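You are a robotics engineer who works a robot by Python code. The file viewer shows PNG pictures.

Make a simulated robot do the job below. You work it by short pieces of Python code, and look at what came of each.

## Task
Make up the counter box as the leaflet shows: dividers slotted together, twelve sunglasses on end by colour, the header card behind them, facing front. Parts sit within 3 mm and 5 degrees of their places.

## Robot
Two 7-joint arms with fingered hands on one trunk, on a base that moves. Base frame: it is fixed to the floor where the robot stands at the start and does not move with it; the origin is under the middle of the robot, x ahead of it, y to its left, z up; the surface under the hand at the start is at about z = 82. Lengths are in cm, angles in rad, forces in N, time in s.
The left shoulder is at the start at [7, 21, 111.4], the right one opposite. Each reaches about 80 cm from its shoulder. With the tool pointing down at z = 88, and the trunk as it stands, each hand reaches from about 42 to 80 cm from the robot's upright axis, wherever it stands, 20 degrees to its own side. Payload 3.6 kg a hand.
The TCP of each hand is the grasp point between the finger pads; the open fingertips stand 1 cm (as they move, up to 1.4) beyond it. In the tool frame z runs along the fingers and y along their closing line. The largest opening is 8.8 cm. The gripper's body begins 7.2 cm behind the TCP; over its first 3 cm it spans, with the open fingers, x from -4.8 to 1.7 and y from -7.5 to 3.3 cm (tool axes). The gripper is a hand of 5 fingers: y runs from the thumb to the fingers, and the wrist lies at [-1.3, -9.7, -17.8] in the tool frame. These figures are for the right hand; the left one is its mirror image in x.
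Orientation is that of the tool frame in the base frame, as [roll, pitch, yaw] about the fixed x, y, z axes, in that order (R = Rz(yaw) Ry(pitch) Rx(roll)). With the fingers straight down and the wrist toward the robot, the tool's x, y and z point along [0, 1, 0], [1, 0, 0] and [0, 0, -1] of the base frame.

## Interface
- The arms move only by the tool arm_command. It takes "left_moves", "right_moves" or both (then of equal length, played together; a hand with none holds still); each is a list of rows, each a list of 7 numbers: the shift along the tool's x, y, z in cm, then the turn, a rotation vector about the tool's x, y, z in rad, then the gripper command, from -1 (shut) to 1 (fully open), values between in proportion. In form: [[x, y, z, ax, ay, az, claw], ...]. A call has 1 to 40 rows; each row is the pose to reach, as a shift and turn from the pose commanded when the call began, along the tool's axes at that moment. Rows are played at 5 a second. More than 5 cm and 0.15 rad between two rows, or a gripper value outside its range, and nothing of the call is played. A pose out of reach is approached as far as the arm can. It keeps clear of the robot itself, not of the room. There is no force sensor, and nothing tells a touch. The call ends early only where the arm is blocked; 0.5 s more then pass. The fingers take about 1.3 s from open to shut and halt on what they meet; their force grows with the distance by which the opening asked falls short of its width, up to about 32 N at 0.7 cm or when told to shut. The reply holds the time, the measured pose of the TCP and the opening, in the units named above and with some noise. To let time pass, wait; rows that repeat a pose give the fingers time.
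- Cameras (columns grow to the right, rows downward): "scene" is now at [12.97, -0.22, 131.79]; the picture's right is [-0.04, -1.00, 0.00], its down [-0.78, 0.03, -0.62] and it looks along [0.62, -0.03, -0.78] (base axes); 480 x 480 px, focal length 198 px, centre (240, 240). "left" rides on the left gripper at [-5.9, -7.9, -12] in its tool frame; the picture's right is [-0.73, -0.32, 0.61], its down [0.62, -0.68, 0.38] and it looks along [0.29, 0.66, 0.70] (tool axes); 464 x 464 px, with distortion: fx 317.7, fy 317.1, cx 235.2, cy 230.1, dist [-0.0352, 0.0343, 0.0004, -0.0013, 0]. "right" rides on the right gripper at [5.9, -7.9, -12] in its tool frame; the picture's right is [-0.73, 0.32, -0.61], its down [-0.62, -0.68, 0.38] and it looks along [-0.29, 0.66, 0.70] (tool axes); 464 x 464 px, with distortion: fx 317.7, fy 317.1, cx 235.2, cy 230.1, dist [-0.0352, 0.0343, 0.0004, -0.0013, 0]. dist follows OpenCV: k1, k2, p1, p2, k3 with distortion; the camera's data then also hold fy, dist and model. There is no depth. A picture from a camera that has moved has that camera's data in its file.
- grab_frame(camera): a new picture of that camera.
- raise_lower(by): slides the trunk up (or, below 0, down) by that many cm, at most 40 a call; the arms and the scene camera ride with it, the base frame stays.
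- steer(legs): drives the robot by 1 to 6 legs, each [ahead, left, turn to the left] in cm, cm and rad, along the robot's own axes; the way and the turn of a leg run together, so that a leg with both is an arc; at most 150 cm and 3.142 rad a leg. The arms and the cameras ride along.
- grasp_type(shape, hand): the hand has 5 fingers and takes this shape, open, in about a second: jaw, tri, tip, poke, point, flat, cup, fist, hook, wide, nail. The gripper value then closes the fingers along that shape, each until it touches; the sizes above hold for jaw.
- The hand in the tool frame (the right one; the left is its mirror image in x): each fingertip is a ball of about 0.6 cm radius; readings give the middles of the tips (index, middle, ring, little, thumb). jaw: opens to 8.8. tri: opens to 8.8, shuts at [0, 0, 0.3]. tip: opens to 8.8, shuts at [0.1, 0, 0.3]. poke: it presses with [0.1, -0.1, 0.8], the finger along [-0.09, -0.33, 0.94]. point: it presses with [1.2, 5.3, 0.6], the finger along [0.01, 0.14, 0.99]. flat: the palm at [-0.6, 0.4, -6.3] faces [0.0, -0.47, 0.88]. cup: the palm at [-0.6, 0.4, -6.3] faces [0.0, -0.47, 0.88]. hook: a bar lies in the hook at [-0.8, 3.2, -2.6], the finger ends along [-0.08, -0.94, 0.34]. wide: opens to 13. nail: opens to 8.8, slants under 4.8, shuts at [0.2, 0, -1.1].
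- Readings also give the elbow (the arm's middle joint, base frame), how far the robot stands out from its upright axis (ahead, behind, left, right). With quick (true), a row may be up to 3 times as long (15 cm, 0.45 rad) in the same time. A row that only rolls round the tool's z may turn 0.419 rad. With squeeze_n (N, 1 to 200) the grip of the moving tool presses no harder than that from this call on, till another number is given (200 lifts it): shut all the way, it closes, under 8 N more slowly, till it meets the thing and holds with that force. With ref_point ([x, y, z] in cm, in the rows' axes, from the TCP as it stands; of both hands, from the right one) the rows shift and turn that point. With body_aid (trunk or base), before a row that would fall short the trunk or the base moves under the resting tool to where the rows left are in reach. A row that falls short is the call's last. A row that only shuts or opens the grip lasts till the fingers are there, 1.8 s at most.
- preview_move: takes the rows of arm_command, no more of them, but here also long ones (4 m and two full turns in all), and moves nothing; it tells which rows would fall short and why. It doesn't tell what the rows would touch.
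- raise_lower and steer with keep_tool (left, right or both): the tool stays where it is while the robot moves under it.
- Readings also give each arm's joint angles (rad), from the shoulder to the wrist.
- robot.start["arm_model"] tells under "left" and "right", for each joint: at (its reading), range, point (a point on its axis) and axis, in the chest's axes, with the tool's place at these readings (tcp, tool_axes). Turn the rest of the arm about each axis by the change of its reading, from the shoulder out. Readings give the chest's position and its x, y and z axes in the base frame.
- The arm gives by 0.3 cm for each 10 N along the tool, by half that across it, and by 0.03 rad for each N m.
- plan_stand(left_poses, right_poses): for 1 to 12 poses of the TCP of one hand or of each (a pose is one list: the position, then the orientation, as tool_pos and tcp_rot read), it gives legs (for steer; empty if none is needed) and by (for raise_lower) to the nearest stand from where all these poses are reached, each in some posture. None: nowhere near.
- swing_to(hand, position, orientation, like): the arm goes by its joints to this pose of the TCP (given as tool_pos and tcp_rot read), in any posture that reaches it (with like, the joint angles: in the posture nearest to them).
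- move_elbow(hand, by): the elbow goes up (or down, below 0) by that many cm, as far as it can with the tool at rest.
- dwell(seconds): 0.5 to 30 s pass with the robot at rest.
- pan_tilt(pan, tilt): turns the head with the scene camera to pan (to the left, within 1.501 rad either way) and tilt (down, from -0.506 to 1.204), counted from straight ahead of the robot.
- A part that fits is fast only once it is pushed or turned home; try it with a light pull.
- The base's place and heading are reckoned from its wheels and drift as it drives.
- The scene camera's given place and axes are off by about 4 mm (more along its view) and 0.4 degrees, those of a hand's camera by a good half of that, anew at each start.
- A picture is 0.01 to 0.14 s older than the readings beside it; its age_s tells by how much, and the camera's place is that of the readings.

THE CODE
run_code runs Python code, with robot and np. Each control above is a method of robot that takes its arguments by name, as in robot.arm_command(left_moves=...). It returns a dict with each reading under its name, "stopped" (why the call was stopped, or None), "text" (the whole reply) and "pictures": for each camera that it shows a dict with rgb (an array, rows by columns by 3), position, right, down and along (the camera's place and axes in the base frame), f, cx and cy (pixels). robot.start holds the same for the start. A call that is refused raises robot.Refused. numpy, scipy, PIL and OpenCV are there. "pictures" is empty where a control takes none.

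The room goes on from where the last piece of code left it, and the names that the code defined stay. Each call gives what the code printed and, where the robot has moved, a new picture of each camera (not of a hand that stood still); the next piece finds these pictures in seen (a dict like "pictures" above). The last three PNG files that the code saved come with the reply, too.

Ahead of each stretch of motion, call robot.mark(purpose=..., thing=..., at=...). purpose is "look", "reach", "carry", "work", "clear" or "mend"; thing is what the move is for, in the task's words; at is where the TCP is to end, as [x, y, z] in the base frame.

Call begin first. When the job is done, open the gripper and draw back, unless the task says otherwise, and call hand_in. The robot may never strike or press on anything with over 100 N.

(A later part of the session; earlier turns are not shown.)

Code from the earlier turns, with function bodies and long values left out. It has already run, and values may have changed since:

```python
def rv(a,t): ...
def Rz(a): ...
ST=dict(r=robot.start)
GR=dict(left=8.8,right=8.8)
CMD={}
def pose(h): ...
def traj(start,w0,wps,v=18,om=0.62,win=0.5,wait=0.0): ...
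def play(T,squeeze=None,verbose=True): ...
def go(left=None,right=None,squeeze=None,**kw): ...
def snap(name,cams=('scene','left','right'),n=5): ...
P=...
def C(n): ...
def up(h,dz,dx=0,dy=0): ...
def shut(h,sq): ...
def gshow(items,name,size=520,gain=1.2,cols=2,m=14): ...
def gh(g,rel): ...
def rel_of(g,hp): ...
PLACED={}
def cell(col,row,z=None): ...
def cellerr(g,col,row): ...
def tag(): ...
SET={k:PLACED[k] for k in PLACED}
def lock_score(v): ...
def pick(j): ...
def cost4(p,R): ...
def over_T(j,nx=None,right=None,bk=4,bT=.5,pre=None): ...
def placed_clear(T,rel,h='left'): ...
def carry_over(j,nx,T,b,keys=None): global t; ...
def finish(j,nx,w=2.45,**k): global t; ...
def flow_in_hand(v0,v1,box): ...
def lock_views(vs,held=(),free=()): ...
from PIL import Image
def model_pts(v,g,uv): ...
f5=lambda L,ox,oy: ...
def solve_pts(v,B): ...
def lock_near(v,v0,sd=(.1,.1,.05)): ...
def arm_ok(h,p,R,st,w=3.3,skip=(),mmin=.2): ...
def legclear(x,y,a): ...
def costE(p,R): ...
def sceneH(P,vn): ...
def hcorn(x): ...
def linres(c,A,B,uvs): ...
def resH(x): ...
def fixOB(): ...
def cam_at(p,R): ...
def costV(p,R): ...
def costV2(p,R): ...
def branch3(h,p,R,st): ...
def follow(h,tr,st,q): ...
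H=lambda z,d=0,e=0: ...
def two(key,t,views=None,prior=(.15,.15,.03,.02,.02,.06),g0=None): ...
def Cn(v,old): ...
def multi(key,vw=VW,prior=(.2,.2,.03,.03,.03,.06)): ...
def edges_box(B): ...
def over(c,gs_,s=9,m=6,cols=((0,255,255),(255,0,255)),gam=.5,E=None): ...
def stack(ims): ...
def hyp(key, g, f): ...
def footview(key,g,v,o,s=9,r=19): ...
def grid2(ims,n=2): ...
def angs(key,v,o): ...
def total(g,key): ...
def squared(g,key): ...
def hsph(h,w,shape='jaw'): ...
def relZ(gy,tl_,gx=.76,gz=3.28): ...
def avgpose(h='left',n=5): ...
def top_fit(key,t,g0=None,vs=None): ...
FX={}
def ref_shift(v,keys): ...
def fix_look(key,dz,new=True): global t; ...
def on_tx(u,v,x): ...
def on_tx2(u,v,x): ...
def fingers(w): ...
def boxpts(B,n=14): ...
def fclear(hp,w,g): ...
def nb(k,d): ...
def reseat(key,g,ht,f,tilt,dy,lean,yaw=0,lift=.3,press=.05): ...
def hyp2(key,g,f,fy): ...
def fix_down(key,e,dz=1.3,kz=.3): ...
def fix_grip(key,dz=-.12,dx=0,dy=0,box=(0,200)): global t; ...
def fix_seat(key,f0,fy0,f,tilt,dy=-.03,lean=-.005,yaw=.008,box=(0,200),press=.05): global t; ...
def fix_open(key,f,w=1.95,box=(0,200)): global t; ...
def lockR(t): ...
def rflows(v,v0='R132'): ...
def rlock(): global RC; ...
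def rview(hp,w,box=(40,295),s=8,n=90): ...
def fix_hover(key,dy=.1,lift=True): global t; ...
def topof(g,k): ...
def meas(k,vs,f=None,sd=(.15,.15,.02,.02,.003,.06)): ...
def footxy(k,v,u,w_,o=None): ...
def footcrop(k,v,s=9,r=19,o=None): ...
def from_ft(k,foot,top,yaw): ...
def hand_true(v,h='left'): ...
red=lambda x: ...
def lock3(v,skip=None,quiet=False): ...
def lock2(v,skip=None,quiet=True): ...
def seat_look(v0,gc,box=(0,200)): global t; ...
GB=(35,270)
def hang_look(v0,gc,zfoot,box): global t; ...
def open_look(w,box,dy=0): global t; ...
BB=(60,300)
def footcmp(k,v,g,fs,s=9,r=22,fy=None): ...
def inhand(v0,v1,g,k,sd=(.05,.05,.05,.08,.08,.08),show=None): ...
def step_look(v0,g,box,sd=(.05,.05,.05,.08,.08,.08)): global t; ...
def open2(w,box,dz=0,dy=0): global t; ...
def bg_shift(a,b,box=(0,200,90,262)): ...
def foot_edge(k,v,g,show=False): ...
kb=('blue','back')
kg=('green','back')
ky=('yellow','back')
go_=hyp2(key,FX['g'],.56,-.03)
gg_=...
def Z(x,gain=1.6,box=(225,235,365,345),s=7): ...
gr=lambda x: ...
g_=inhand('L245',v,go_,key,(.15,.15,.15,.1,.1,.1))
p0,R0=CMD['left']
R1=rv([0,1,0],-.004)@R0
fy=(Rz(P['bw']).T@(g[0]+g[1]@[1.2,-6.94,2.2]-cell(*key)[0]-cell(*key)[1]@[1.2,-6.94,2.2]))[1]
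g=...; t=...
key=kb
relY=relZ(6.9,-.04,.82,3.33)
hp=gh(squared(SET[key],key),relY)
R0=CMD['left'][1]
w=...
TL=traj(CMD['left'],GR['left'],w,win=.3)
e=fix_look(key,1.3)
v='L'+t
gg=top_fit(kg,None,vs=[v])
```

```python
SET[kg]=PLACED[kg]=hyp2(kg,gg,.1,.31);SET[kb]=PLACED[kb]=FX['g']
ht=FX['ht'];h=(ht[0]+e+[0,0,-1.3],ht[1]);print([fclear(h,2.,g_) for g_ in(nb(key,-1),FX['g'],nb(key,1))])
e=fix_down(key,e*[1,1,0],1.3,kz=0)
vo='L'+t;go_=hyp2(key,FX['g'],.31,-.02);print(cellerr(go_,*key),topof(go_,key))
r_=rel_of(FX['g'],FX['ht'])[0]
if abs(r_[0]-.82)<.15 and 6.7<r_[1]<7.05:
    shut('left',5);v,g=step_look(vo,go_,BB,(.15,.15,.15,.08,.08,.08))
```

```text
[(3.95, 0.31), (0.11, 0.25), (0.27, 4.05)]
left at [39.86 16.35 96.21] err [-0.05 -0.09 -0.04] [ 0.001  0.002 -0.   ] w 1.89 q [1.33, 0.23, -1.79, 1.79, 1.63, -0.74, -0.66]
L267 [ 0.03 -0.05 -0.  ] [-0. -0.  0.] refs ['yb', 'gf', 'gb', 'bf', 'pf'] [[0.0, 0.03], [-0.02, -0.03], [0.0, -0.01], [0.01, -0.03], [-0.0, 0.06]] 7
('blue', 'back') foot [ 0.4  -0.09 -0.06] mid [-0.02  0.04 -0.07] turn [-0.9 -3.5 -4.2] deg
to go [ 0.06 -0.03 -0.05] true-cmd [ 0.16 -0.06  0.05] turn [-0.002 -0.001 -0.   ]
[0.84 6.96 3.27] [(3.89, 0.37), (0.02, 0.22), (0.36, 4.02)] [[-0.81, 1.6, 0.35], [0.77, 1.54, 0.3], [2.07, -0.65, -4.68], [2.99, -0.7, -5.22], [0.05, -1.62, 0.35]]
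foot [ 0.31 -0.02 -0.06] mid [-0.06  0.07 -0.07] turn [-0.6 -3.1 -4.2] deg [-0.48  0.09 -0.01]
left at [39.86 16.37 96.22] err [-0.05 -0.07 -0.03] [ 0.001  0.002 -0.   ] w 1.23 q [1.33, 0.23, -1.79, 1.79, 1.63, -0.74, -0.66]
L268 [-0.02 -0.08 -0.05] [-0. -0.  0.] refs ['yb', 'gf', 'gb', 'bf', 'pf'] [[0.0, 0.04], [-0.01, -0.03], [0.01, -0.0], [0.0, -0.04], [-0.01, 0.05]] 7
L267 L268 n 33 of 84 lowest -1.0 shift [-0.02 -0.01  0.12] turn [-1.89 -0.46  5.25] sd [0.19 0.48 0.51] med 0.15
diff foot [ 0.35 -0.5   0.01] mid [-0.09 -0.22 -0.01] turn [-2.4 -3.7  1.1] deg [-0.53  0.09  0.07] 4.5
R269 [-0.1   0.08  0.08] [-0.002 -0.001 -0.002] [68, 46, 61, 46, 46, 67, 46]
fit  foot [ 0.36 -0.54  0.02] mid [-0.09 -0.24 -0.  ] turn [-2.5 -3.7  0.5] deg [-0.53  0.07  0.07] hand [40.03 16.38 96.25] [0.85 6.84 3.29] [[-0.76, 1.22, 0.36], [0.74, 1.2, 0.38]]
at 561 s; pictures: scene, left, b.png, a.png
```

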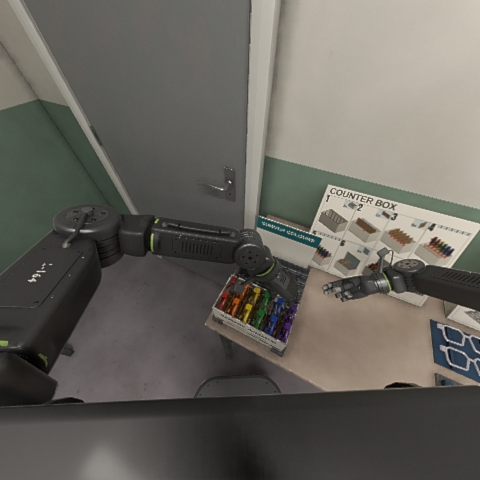

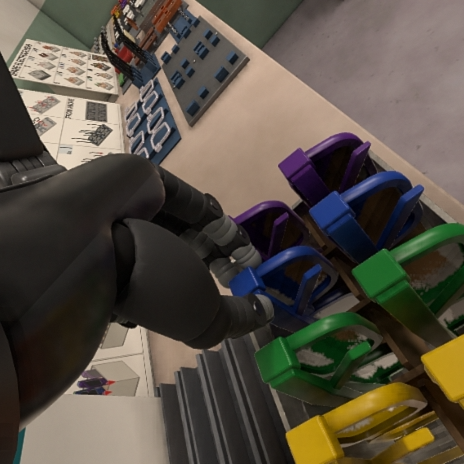

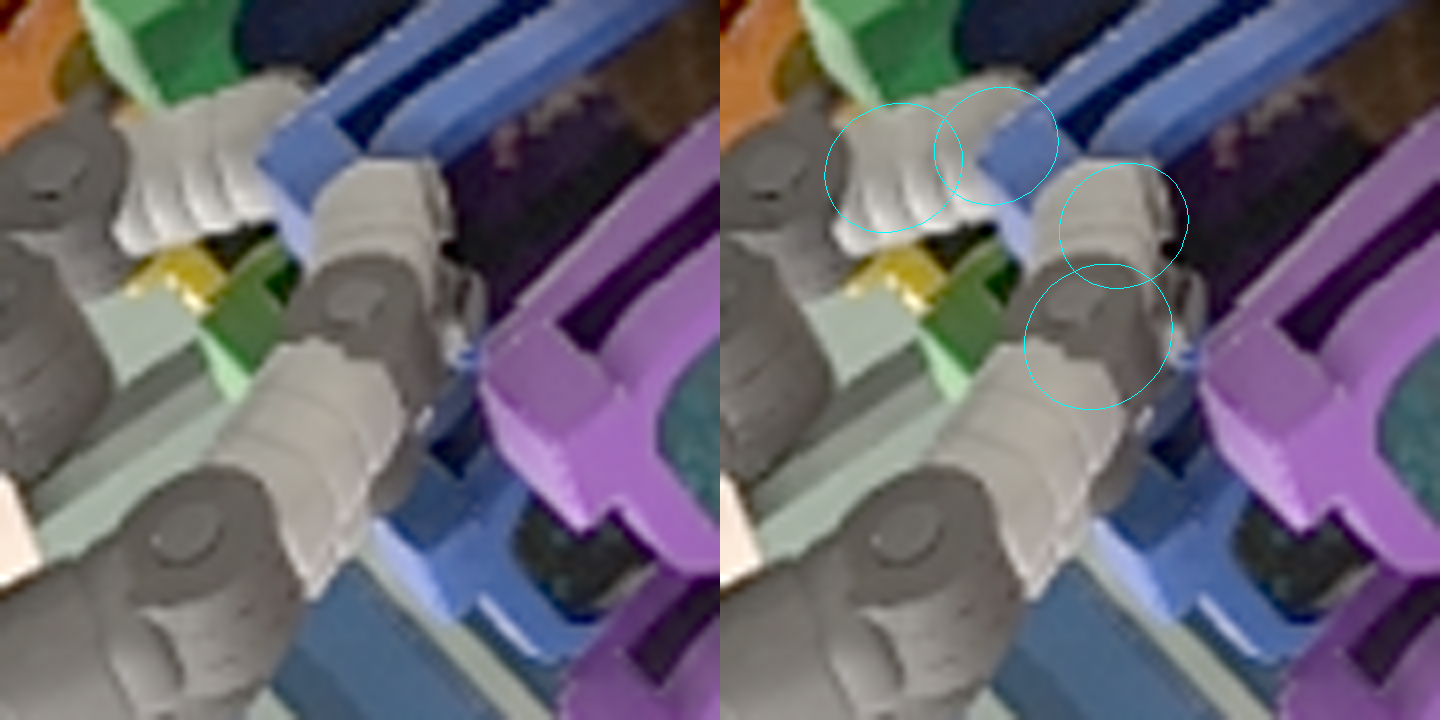

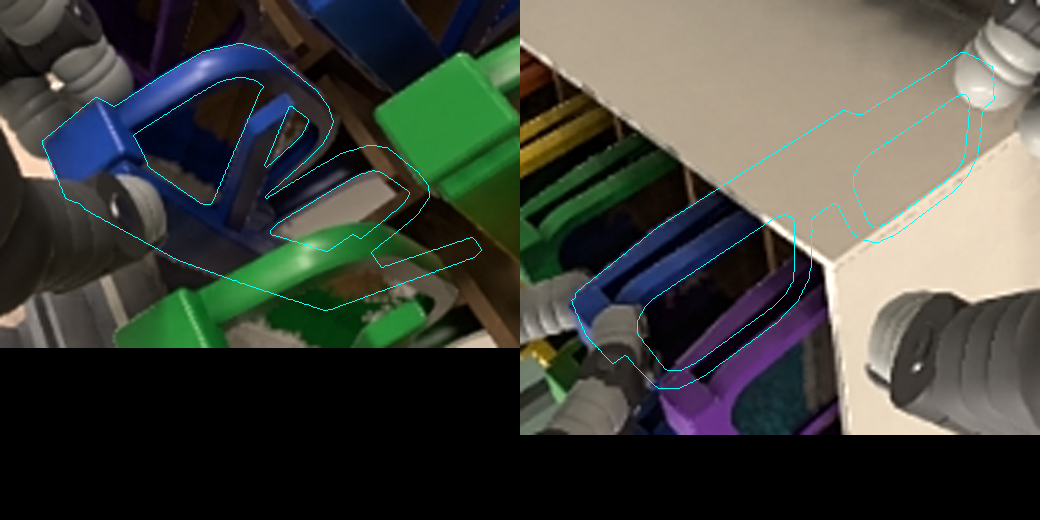

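```python
for v0,f0,fy0 in[('L208',.3,.08),('L202',.58,-.13)]:
    g0=hyp2(kb,SET[kb],f0,fy0);g0=top_fit(kb,None,g0=squared(g0,kb),vs=[v0]);g0=hyp2(kb,g0,f0,fy0);print(v0,cellerr(g0,*kb),topof(g0,kb))
    g_=inhand(v0,'L268',g0,kb,(.15,.15,.15,.1,.1,.1));print('  ',cellerr(g_,*kb),topof(g_,kb))
for fy0 in(0,-.25,-.5):
    g_=two(kb,t,views=['L268'],g0=hyp2(kb,(g[0]-[0,0,.06],g[1]),.31,fy0),prior=(.15,.15,.03,.03,.004,.06))
A,B=Z(C('L267')['rgb'],2.2),Z(C('L268')['rgb'],2.2);Image.fromarray(np.hstack([A,B])).save('a.png')
```

```text
L208 foot [ 0.3   0.08 -0.05] mid [-0.1   0.05 -0.06] turn [ 0.2 -3.3  1.4] deg [-0.5   0.05 -0.01]
L208 L268 n 40 of 86 lowest 1.0 shift [ 0.1  -0.17 -0.11] turn [-1.02  3.3   1.19] sd [0.27 0.47 0.55] med 0.21
   foot [ 0.21 -0.18 -0.13] mid [-0.14 -0.11 -0.14] turn [-0.6 -2.9  1.9] deg [-0.47 -0.01 -0.09]
L202 foot [ 0.58 -0.13 -0.05] mid [-0.04 -0.13 -0.08] turn [-0.1 -5.1  1.6] deg [-0.65 -0.1  -0.01]
L202 L268 n 71 of 100 lowest -0.9 shift [ 0.07 -0.07 -0.02] turn [-1.93  0.38  1.15] sd [0.1  0.22 0.24] med 0.17
   foot [ 0.25 -0.4  -0.1 ] mid [-0.1  -0.19 -0.12] turn [-1.8 -2.8  2.8] deg [-0.43  0.07 -0.06]
('blue', 'back') foot [ 0.32 -0.38 -0.04] mid [-0.1  -0.18 -0.05] turn [-1.8 -3.5  2.4] deg total 4.6
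('blue', 'back') foot [ 0.34 -0.61 -0.04] mid [-0.09 -0.28 -0.06] turn [-2.8 -3.5  2.4] deg total 5.1
('blue', 'back') foot [ 0.35 -0.65 -0.04] mid [-0.09 -0.3  -0.06] turn [-3.  -3.5  2.7] deg total 5.4
at 561 s; pictures: a.png
```

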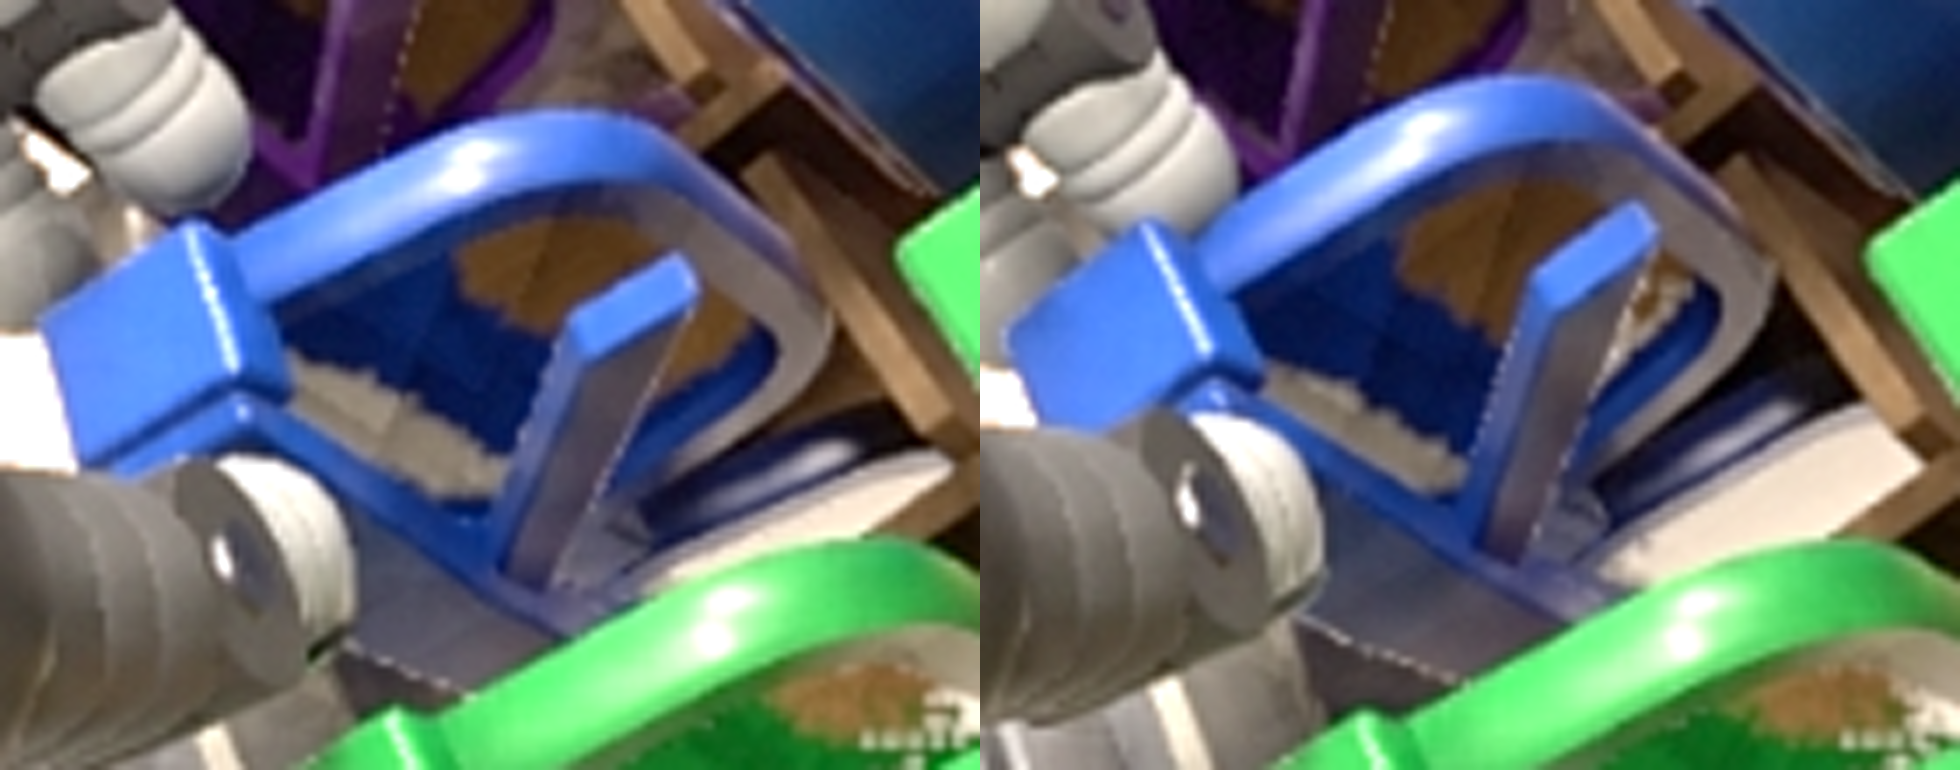

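```python
g=hyp2(kb,top_fit(kb,None,g0=g_,vs=['L268']),.31,-.42);print(cellerr(g,*kb),topof(g,kb));v='L268'
p0,R0=CMD['left'];R1=Rz(-.025)@rv([1,0,0],.034)@rv([0,1,0],.05)@R0
go(left=[dict(p=p0+[.08,0,.55],R=R0,v=2),dict(p=p0+[.15,0,.55],R=R1,v=1.5,om=.12)],win=.2)
vg,gg_,Rg=v,g,RC;v,g=step_look(v,g,BB)
print([fclear((FX['ht'][0]-[0,0,topof(g,key)[2]],FX['ht'][1]),1.3,g_) for g_ in(nb(key,-1),nb(key,1))])
```

```text
foot [ 0.31 -0.42 -0.04] mid [-0.11 -0.18 -0.06] turn [-2.1 -3.4  2.8] deg [-0.5   0.12  0.01]
left at [40.21 16.48 96.72] err [ 0.15  0.04 -0.08] [ 0.002 -0.004  0.001] w 1.08 q [1.34, 0.2, -1.78, 1.75, 1.69, -0.81, -0.69]
L270 [-0.1   0.02 -0.04] [-0. -0.  0.] refs ['yb', 'gb', 'gf', 'bf', 'pf'] [[0.02, 0.04], [0.02, -0.01], [-0.03, -0.06], [-0.01, -0.03], [0.01, 0.05]] 20
L268 L270 n 65 of 88 lowest -1.0 shift [-0.01  0.03 -0.03] turn [ 0.72 -1.6  -1.01] sd [0.09 0.36 0.35] med 0.17
diff foot [0.15 0.23 0.43] mid [-0.14  0.17  0.42] turn [ 0.5 -2.4  0.4] deg [-0.42  0.12  0.46] 2.4
R271 [-0.1   0.08  0.09] [-0.002 -0.001 -0.002] [74, 75, 75, 50, 75, 76, 75]
fit  foot [0.17 0.06 0.43] mid [-0.11  0.06  0.42] turn [ 0.  -2.4 -1.6] deg [-0.42  0.03  0.46] hand [40.14 16.36 96.75] [0.79 6.93 3.29] [[-0.79, 1.15, 0.39], [0.72, 1.21, 0.4]]
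[(3.59, 0.65), (0.43, 3.72)]
at 563 s; pictures: scene, left, b.png, a.png
```

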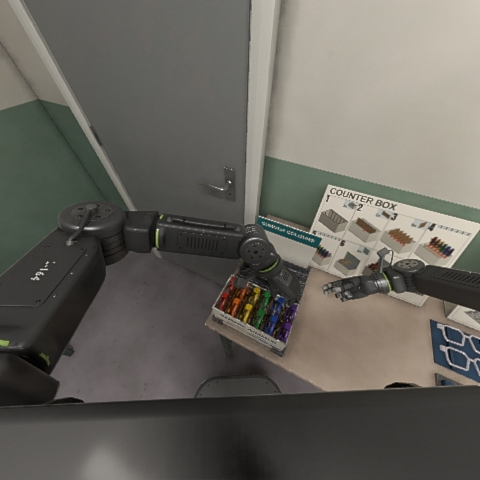

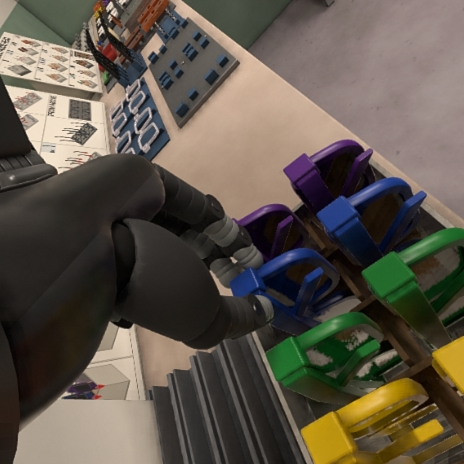

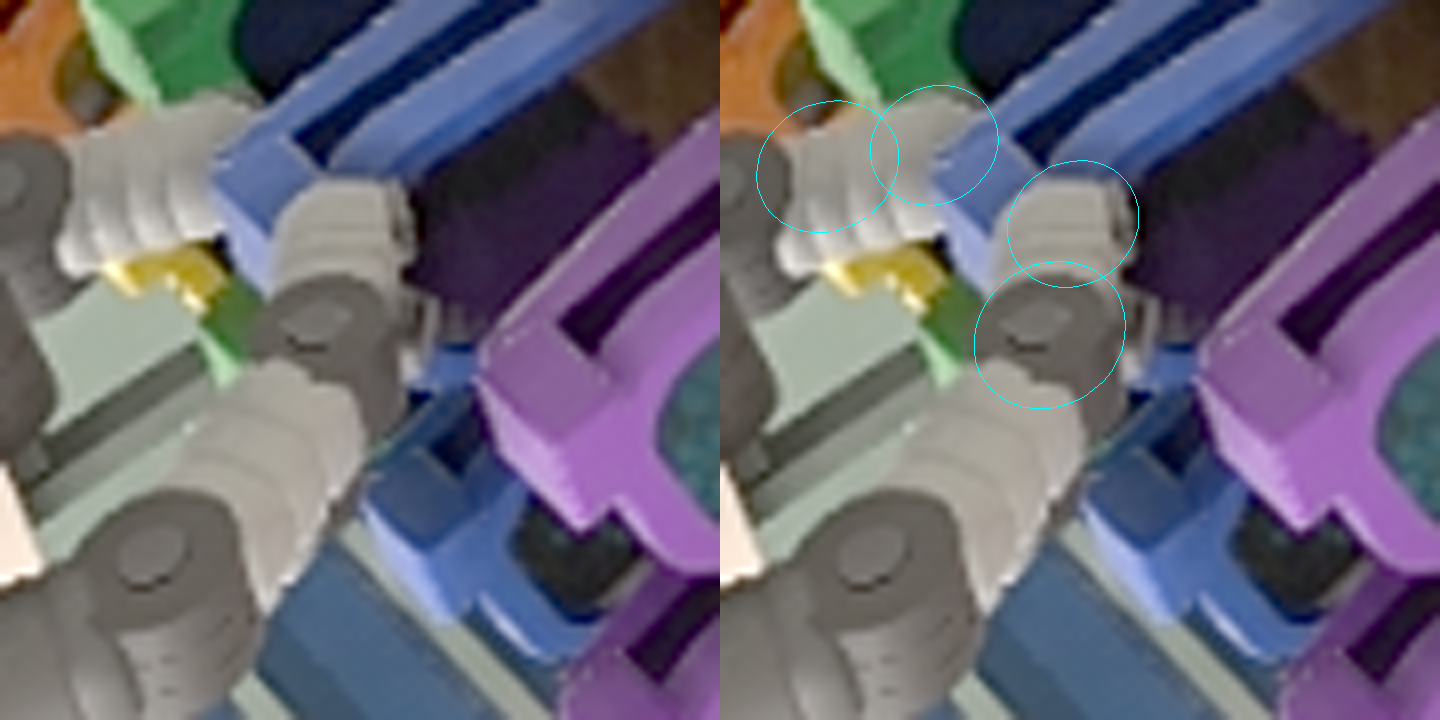

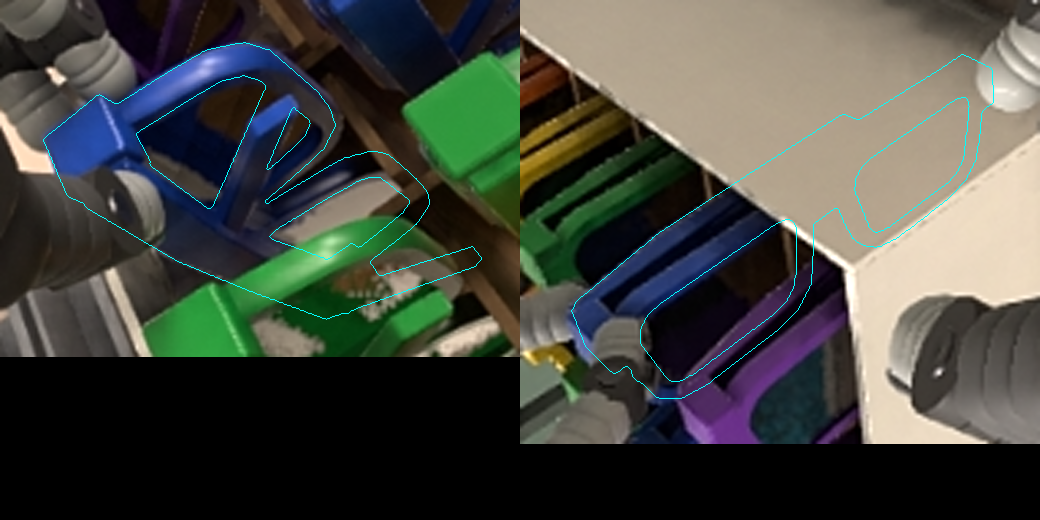

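```python
g0=hyp2(kb,top_fit(kb,None,g0=hyp2(kb,squared(SET[kb],kb),.3,.05),vs=['L208']),.3,.05);g_=inhand('L208',v,g0,kb,(.15,.15,.15,.1,.1,.1));print('  ',cellerr(g_,*kb),topof(g_,kb))
fyof=lambda g,k:(Rz(P['bw']).T@(g[0]+g[1]@[1.2,-6.94,2.2]-cell(*k)[0]-cell(*k)[1]@[1.2,-6.94,2.2]))
fy=.5*(fyof(g_,kb)[1]+fyof(g,kb)[1]);a=float(np.clip((-.03-(fy-.07))/13.9,-.02,.02));print(fy,a)
p0,R0=CMD['left'];R1=Rz(.008)@rv([1,0,0],a)@R0
go(left=[dict(p=p0+[0,-.07,-.1],R=R1,v=1,om=.08),dict(p=p0+[0,-.07,-.62],R=R1,v=1)],win=.2)
v,g=step_look(v,g,BB)
```

```text
L208 L270 n 60 of 84 lowest -1.0 shift [ 0.06 -0.07 -0.06] turn [-2.    1.52 -0.46] sd [0.11 0.29 0.34] med 0.16
   foot [0.06 0.13 0.42] mid [-0.17  0.11  0.42] turn [ 0.1 -2.  -1. ] deg [-0.42  0.08  0.45]
0.17810353079458766 -0.009935505812560263
left at [40.26 16.27 96.25] err [ 0.2  -0.1   0.07] [-0.001  0.003  0.002] w 1.08 q [1.33, 0.2, -1.78, 1.73, 1.69, -0.8, -0.7]
L272 [ 0.04 -0.05  0.02] [-0.    -0.     0.001] refs ['yb', 'gb', 'gf', 'bf', 'pf'] [[-0.01, 0.03], [0.01, -0.01], [-0.04, -0.06], [0.01, -0.02], [0.0, 0.05]] 22
L270 L272 n 86 of 101 lowest -1.1 shift [0.01 0.   0.01] turn [-0.01  0.06  0.22] sd [0.08 0.17 0.2 ] med 0.1
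diff foot [ 0.14 -0.06 -0.06] mid [-0.11 -0.04 -0.07] turn [-0.2 -2.   1. ] deg [-0.35 -0.   -0.03] 2.3
R273 [-0.1   0.09  0.08] [-0.002 -0.001 -0.002] [76, 75, 76, 75, 73, 76, 75]
fit  foot [ 0.16 -0.25 -0.07] mid [-0.09 -0.16 -0.07] turn [-0.7 -2.  -1. ] deg [-0.35 -0.09 -0.03] hand [40.21 16.23 96.25] [0.79 6.92 3.28] [[-0.79, 1.15, 0.39], [0.72, 1.21, 0.4]]
at 564 s; pictures: scene, left, b.png, a.png
```

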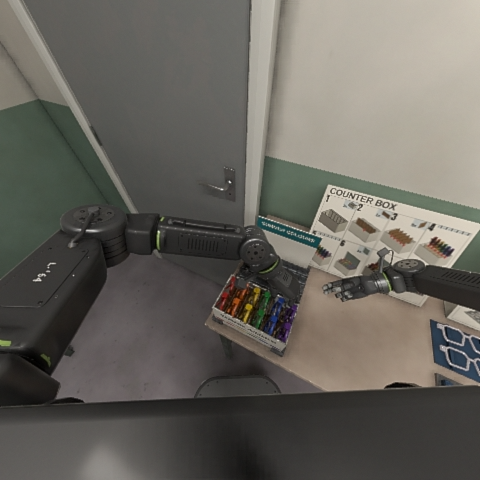

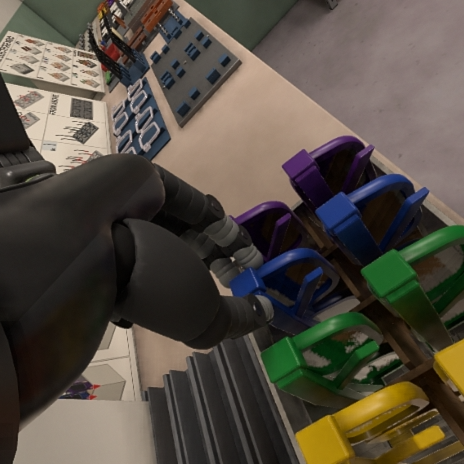

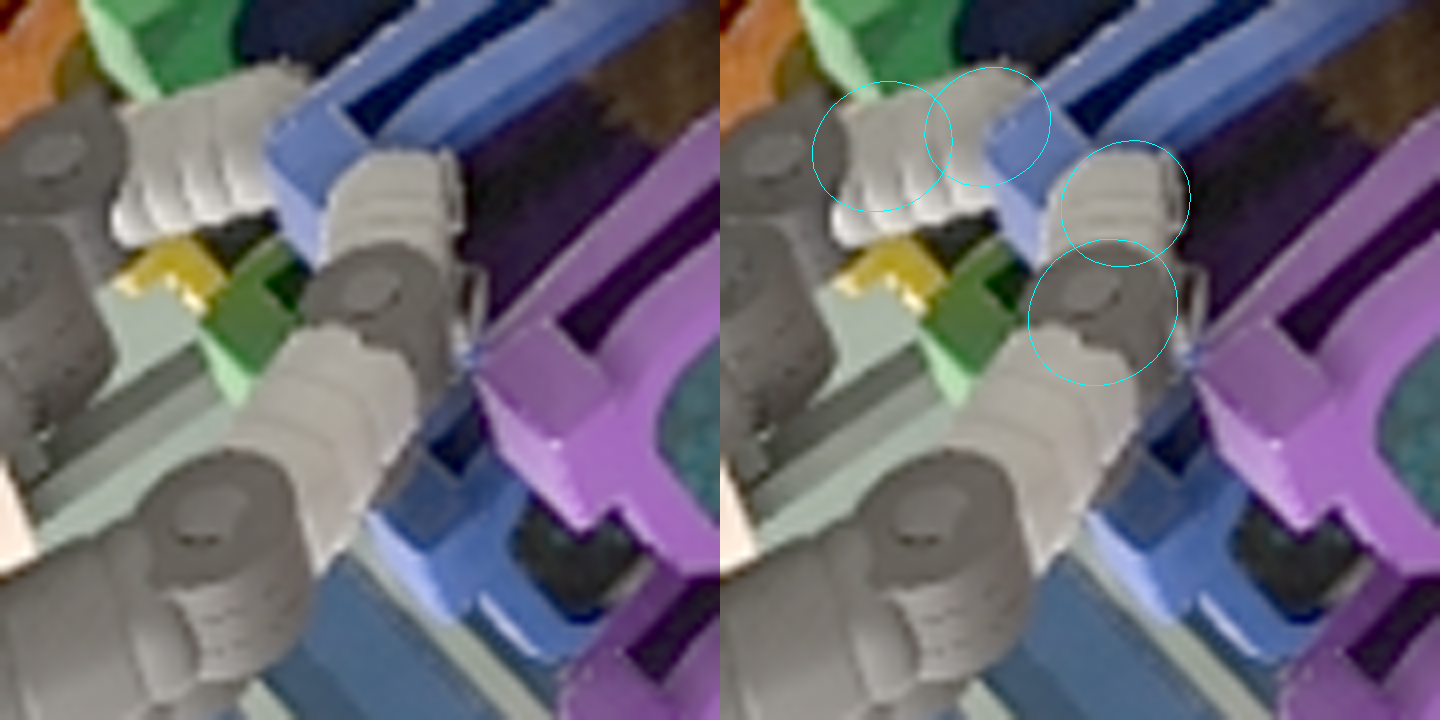

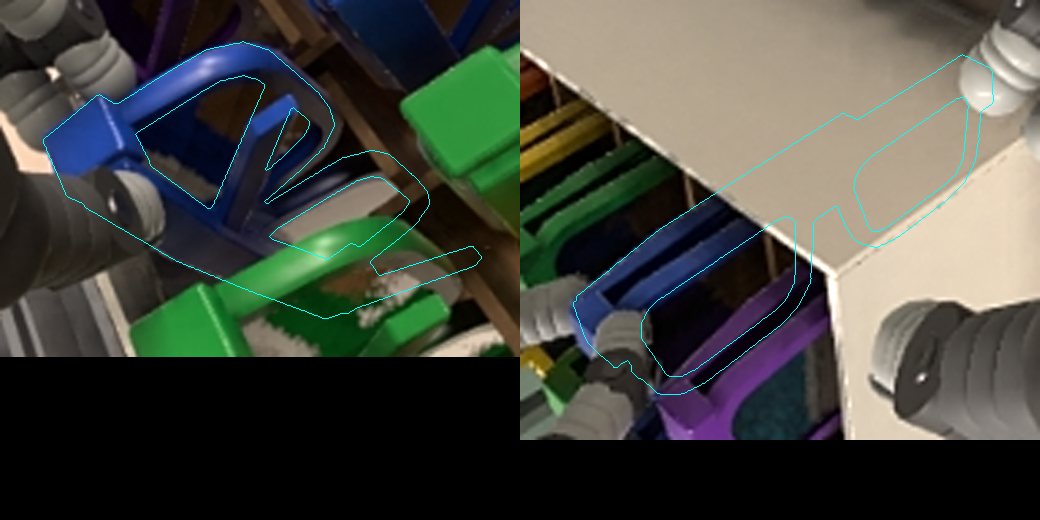

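```python
open2(1.9,BB,-.05,.02)
```

```text
left at [40.26 16.29 96.04] err [ 0.2  -0.1  -0.09] [-0.001  0.003  0.002] w 1.69 q [1.32, 0.2, -1.78, 1.73, 1.69, -0.8, -0.7]
L274 [ 0.09 -0.02 -0.  ] [-0.    -0.     0.001] refs ['yb', 'gb', 'gf', 'bf', 'pf'] [[-0.01, 0.06], [0.01, -0.02], [-0.04, -0.09], [-0.01, -0.02], [0.02, 0.05]] 19
L272 L274 n 72 of 83 lowest -1.1 shift [-0.04 -0.13  0.08] turn [0.49 0.24 0.68] sd [0.09 0.24 0.23] med 0.17
diff foot [ 0.01 -0.07 -0.1 ] mid [-0.2  -0.11 -0.11] turn [ 0.3 -1.7  1.8] deg [-0.39 -0.11 -0.08] 2.5
R275 [-0.11  0.02  0.08] [-0.001 -0.003 -0.   ] [53, 44, 44, 44, 44, 64, 44]
fit  foot [ 0.01 -0.14 -0.04] mid [-0.2  -0.14 -0.04] turn [-0.  -1.7 -0.5] deg [-0.41 -0.15 -0.01] 1.8
('green', 'back') ['L274', 'R275'] foot [ 0.13  0.24 -0.08] mid [-0.15  0.26 -0.09] turn [-0.1 -2.3 -1.1] deg top [-0.43  0.26]
('purple', 'back') ['L274', 'R275'] foot [ 0.15 -0.27 -0.02] mid [-0.19 -0.3  -0.03] turn [ 0.4 -2.7 -4.4] deg top [-0.56 -0.41]
at 566 s; pictures: scene, left, b.png, a.png
```

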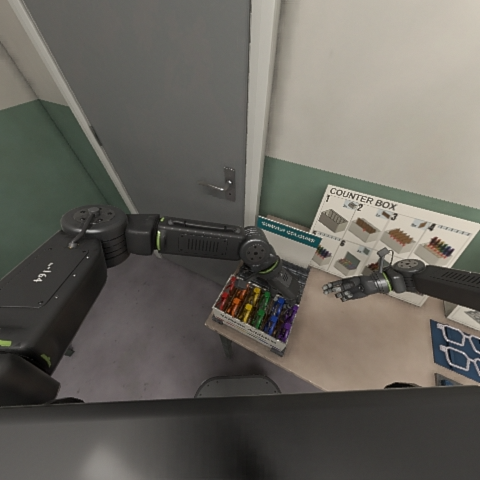

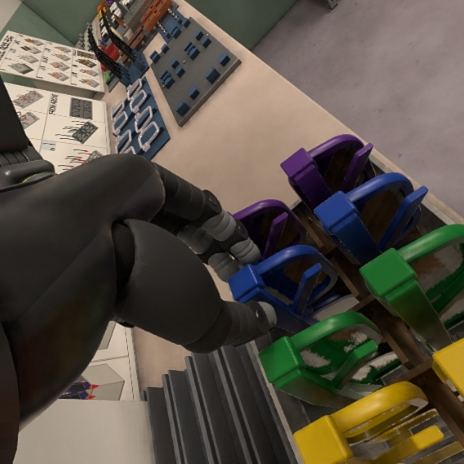

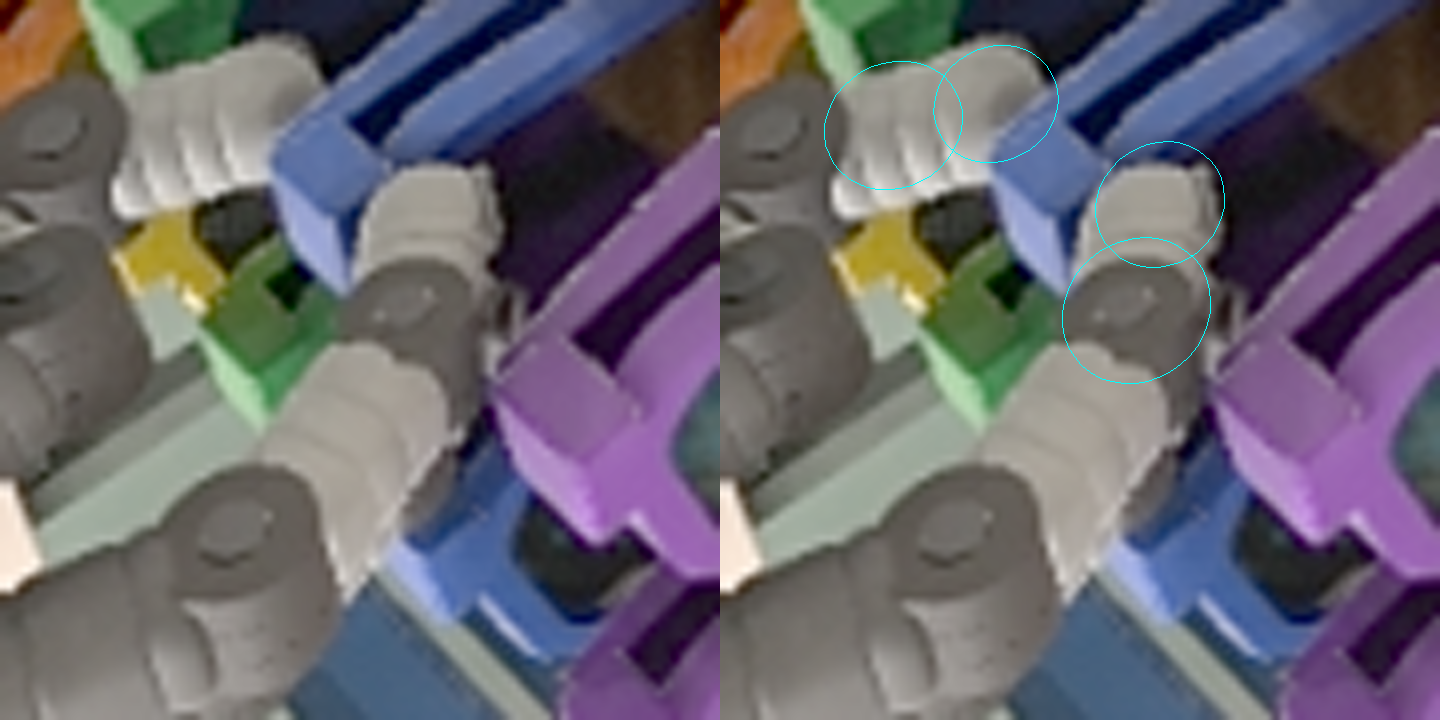

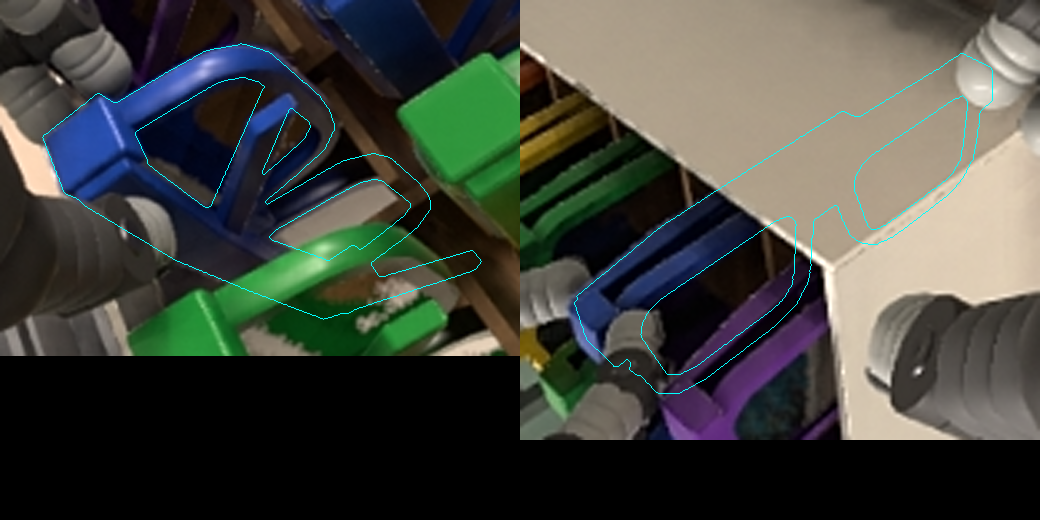

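```python
SET[key]=PLACED[key]=hyp2(key,SET[key],.08,-.12)
key=kg;relY=relZ(7.0,-.03,.79,3.33);WF=1.9
hp=gh(squared(SET[key],key),relY);R0=CMD['left'][1]
w=[dict(p=up('left',.5,.04,.03),R=R0,v=1.5),dict(p=up('left',1.2,.06,.03),R=R0,v=4),dict(p=up('left',1.9,.05),R=R0,v=9),dict(p=hp[0]+[-.15,.08,1.9],R=hp[1],v=12),dict(p=hp[0]+[-.15,.08,1.2],R=hp[1],v=6)]
TL=traj(CMD['left'],GR['left'],w,win=.3);print('clear',[min(min(fclear(x[:2],1.9,g_)) for g_ in SET.values()) for x in TL])
robot.mark(purpose='mend',thing='green sunglasses',at=hp[0].round(1).tolist())
play({'left':TL});e=fix_look(key,1.2);v='L'+t;rlock();print(ST['r']['left_fingertips'])
for k in[ky,kg,kb,('purple','back')]: meas(k,[v,RC],sd=(.15,.15,.03,.008,.003,.06))
ht=FX['ht']
for dy in(-.1,-.05,0):
    h=(ht[0]+e+[0,dy,-1.2],ht[1]);print(dy,[fclear(h,1.9,g_) for g_ in(nb(key,-1),FX['g'],nb(key,1))])
Image.fromarray(rview(pose('left'),1.9,BB)).save('b.png')
```

```text
clear [-0.16, -0.18, -0.05, 0.54, 1.0, 0.85, 0.52]
left at [40.1  20.05 97.49] err [ 0.11 -0.17 -0.02] [-0.001  0.004 -0.003] w 1.68 q [1.35, 0.32, -1.76, 1.8, 1.73, -0.81, -0.77]
L276 [ 0.11 -0.06  0.13] [ 0. -0.  0.] refs ['ob', 'yf', 'yb', 'gf', 'bf', 'pf'] [[-0.02, 0.02], [-0.03, -0.15], [-0.03, 0.01], [-0.1, -0.04], [0.05, -0.03], [-0.0, 0.07]] 12
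('green', 'back') foot [ 0.06  0.33 -0.08] mid [-0.21  0.31 -0.08] turn [ 0.2 -2.2  1.4] deg
to go [ 0.01  0.11 -0.12] true-cmd [ 0.1  -0.17  0.12] turn [-0.    -0.005  0.004]
R277 [-0.11  0.03  0.1 ] [-0.001 -0.003  0.001] [44, 44, 48, 45, 62, 66, 44]
[[-0.63, 1.64, 0.45], [0.67, 1.62, 0.36], [2.12, -0.65, -4.72], [3.08, -0.7, -5.24], [0.0, -1.67, 0.31]]
('yellow', 'back') ['L276', 'R277'] foot [ 0.27 -0.16 -0.02] mid [-0.17 -0.18 -0.03] turn [ 0.1 -3.6  2.4] deg top [-0.59 -0.16]
('green', 'back') ['L276', 'R277'] foot [ 0.05  0.33 -0.06] mid [-0.22  0.32 -0.07] turn [ 0.1 -2.2  1.3] deg top [-0.48  0.33]
('blue', 'back') ['L276', 'R277'] foot [ 0.05 -0.12 -0.02] mid [-0.19 -0.12 -0.03] turn [-0. -2. -0.] deg top [-0.44 -0.12]
('purple', 'back') ['L276', 'R277'] foot [ 0.11 -0.09 -0.03] mid [-0.22 -0.08 -0.04] turn [ 0.  -2.7 -3.7] deg top [-0.59 -0.14]
-0.1 [(3.32, -0.1), (0.23, 0.08), (0.38, 4.06)]
-0.05 [(3.27, -0.14), (0.18, 0.13), (0.41, 4.11)]
0 [(3.22, -0.18), (0.13, 0.18), (0.45, 4.16)]
R278 [-0.1  0.1  0.1] [-0.002 -0.001 -0.002] [80, 82, 82, 82, 82, 84, 80]
at 568 s; pictures: scene, left, a.png, b.png
```

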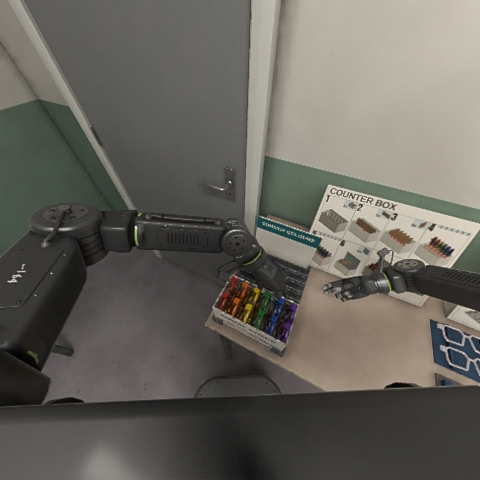

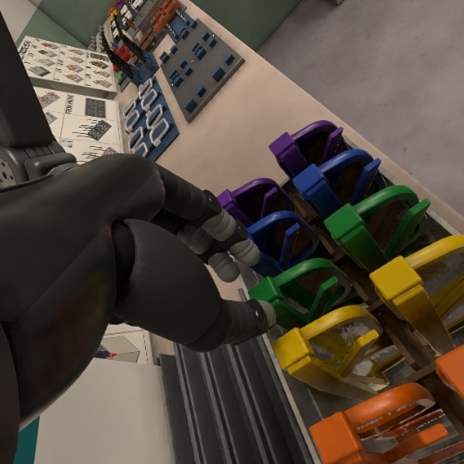

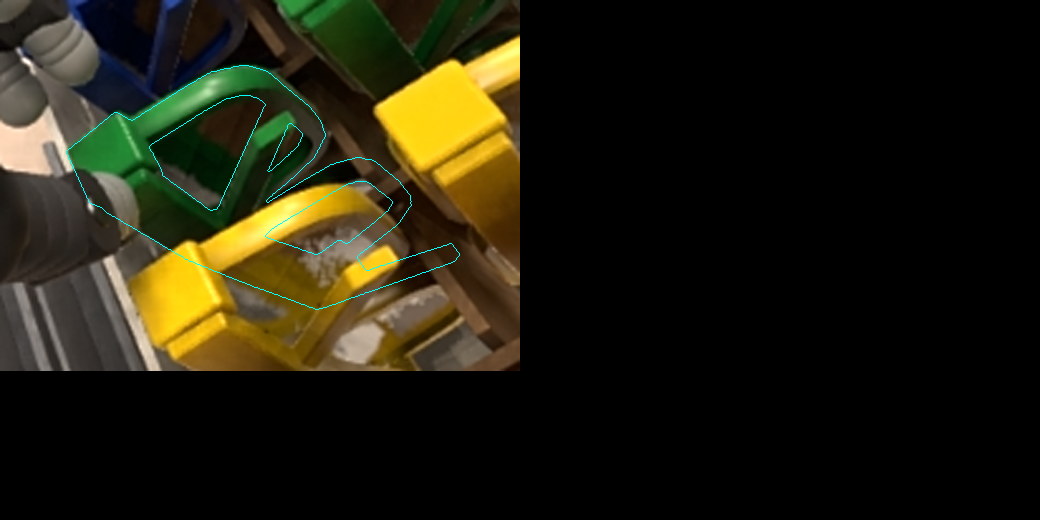

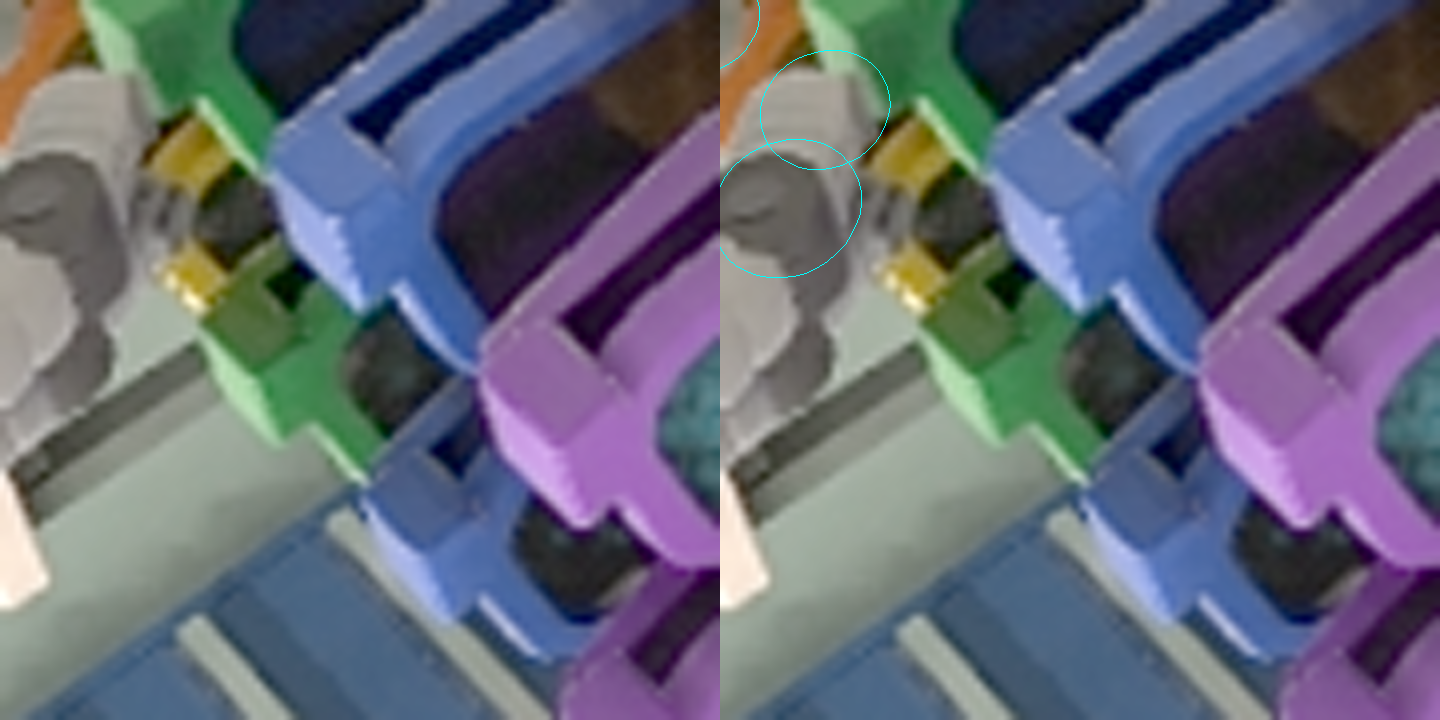

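```python
for k in[kb,('purple','back')]: SET[k]=PLACED[k]=meas(k,[v,RC],sd=(.15,.15,.03,.008,.003,.06))
gq=FX['g']
for gy in(6.95,7.05):
 for tl in(-.03,0,.03):
  for gx in(.7,.76):
    h=gh(squared(gq,kg),relZ(gy,tl,gx,3.33));print(gy,tl,gx,h[0].round(2),[(w_,fclear(h,w_,SET[ky])[1],fclear(h,w_,gq),fclear(h,w_,SET[kb])[0]) for w_ in(1.6,1.9)])
```

```text
('blue', 'back') ['L276', 'R278'] foot [ 0.05 -0.13 -0.02] mid [-0.19 -0.13 -0.02] turn [-0.  -2.  -0.6] deg top [-0.44 -0.13]
('purple', 'back') ['L276', 'R278'] foot [ 0.12 -0.09 -0.03] mid [-0.21 -0.09 -0.04] turn [ 0.1 -2.7 -4. ] deg top [-0.59 -0.16]
6.95 -0.03 0.7 [40.11 20.06 96.26] [(1.6, -0.01, (0.07, -0.06), 0.41), (1.9, -0.13, (0.22, 0.08), 0.33)]
6.95 -0.03 0.76 [40.11 20.12 96.26] [(1.6, -0.06, (0.01, -0.0), 0.46), (1.9, -0.18, (0.16, 0.14), 0.37)]
6.95 0 0.7 [40.11 20.06 96.26] [(1.6, 0.03, (0.06, -0.05), 0.36), (1.9, -0.09, (0.21, 0.1), 0.26)]
6.95 0 0.76 [40.11 20.12 96.26] [(1.6, -0.03, (-0.0, 0.01), 0.41), (1.9, -0.14, (0.15, 0.16), 0.31)]
6.95 0.03 0.7 [40.11 20.06 96.26] [(1.6, 0.06, (0.05, -0.03), 0.31), (1.9, -0.05, (0.19, 0.11), 0.21)]
6.95 0.03 0.76 [40.11 20.12 96.26] [(1.6, 0.01, (-0.01, 0.03), 0.36), (1.9, -0.1, (0.14, 0.17), 0.25)]
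7.05 -0.03 0.7 [40.1  20.06 96.36] [(1.6, 0.04, (0.07, -0.04), 0.48), (1.9, -0.08, (0.22, 0.1), 0.4)]
7.05 -0.03 0.76 [40.1  20.12 96.36] [(1.6, -0.01, (0.01, 0.02), 0.53), (1.9, -0.12, (0.16, 0.16), 0.44)]
7.05 0 0.7 [40.1  20.06 96.36] [(1.6, 0.08, (0.06, -0.03), 0.42), (1.9, -0.03, (0.21, 0.12), 0.33)]
7.05 0 0.76 [40.1  20.12 96.36] [(1.6, 0.03, (-0.0, 0.03), 0.47), (1.9, -0.08, (0.15, 0.18), 0.37)]
7.05 0.03 0.7 [40.1  20.06 96.36] [(1.6, 0.12, (0.05, -0.01), 0.37), (1.9, 0.02, (0.19, 0.13), 0.27)]
7.05 0.03 0.76 [40.1  20.12 96.36] [(1.6, 0.07, (-0.01, 0.04), 0.41), (1.9, -0.03, (0.13, 0.19), 0.31)]
at 568 s; pictures: none, as the robot has not moved
```

```python
relY=relZ(7.05,.025,.69,3.33);want=gh(squared(gq,kg),relY);ht=FX['ht'];d=want[0]-ht[0];R1=want[1]@ht[1].T@CMD['left'][1];print(d.round(2))
p0=CMD['left'][0]
go(left=[dict(p=p0+[d[0],d[1],-.2],R=R1,v=3,om=.15),dict(p=p0+d,R=R1,v=3)],win=.2)
e=fix_look(key,0);print(rel_of(FX['g'],FX['ht'])[0].round(2),[fclear(FX['ht'],1.95,g_) for g_ in(nb(key,-1),FX['g'],nb(key,1))])
Image.fromarray(rview(pose('left'),1.9,GB)).save('b.png')
for k in[ky,kb]: meas(k,['L'+t,RC],sd=(.15,.15,.03,.008,.003,.06))
```

```text
[ 0.01  0.01 -1.27]
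left at [40.05 20.1  96.16] err [ 0.04 -0.13 -0.09] [ 0.002 -0.001 -0.002] w 1.68 q [1.36, 0.3, -1.8, 1.8, 1.65, -0.8, -0.7]
L279 [ 0.08 -0.03  0.02] [-0. -0.  0.] refs ['ob', 'yf', 'gf', 'bf', 'pf'] [[-0.01, 0.03], [-0.02, -0.17], [-0.11, -0.04], [0.04, -0.03], [-0.0, 0.05]] 20
('green', 'back') foot [ 0.07  0.33 -0.08] mid [-0.21  0.31 -0.08] turn [ 0.2 -2.2  1.7] deg
to go [ 0.03 -0.11  0.08] true-cmd [ 0.08 -0.05  0.04] turn [-0.003  0.005 -0.002]
[0.8  6.97 3.3 ] [(3.21, -0.14), (0.12, 0.24), (0.29, 4.21)]
R280 [-0.11  0.07  0.09] [-0.002 -0.002 -0.002] [49, 45, 74, 74, 74, 75, 74]
('yellow', 'back') ['L279', 'R280'] foot [ 0.28 -0.16 -0.02] mid [-0.16 -0.17 -0.03] turn [-0.  -3.6  1.4] deg top [-0.59 -0.15]
('blue', 'back') ['L279', 'R280'] foot [ 0.04 -0.15  0.01] mid [-0.2  -0.14  0.  ] turn [-0.1 -2.  -0.7] deg top [-0.45 -0.13]
at 569 s; pictures: scene, left, a.png, b.png
```

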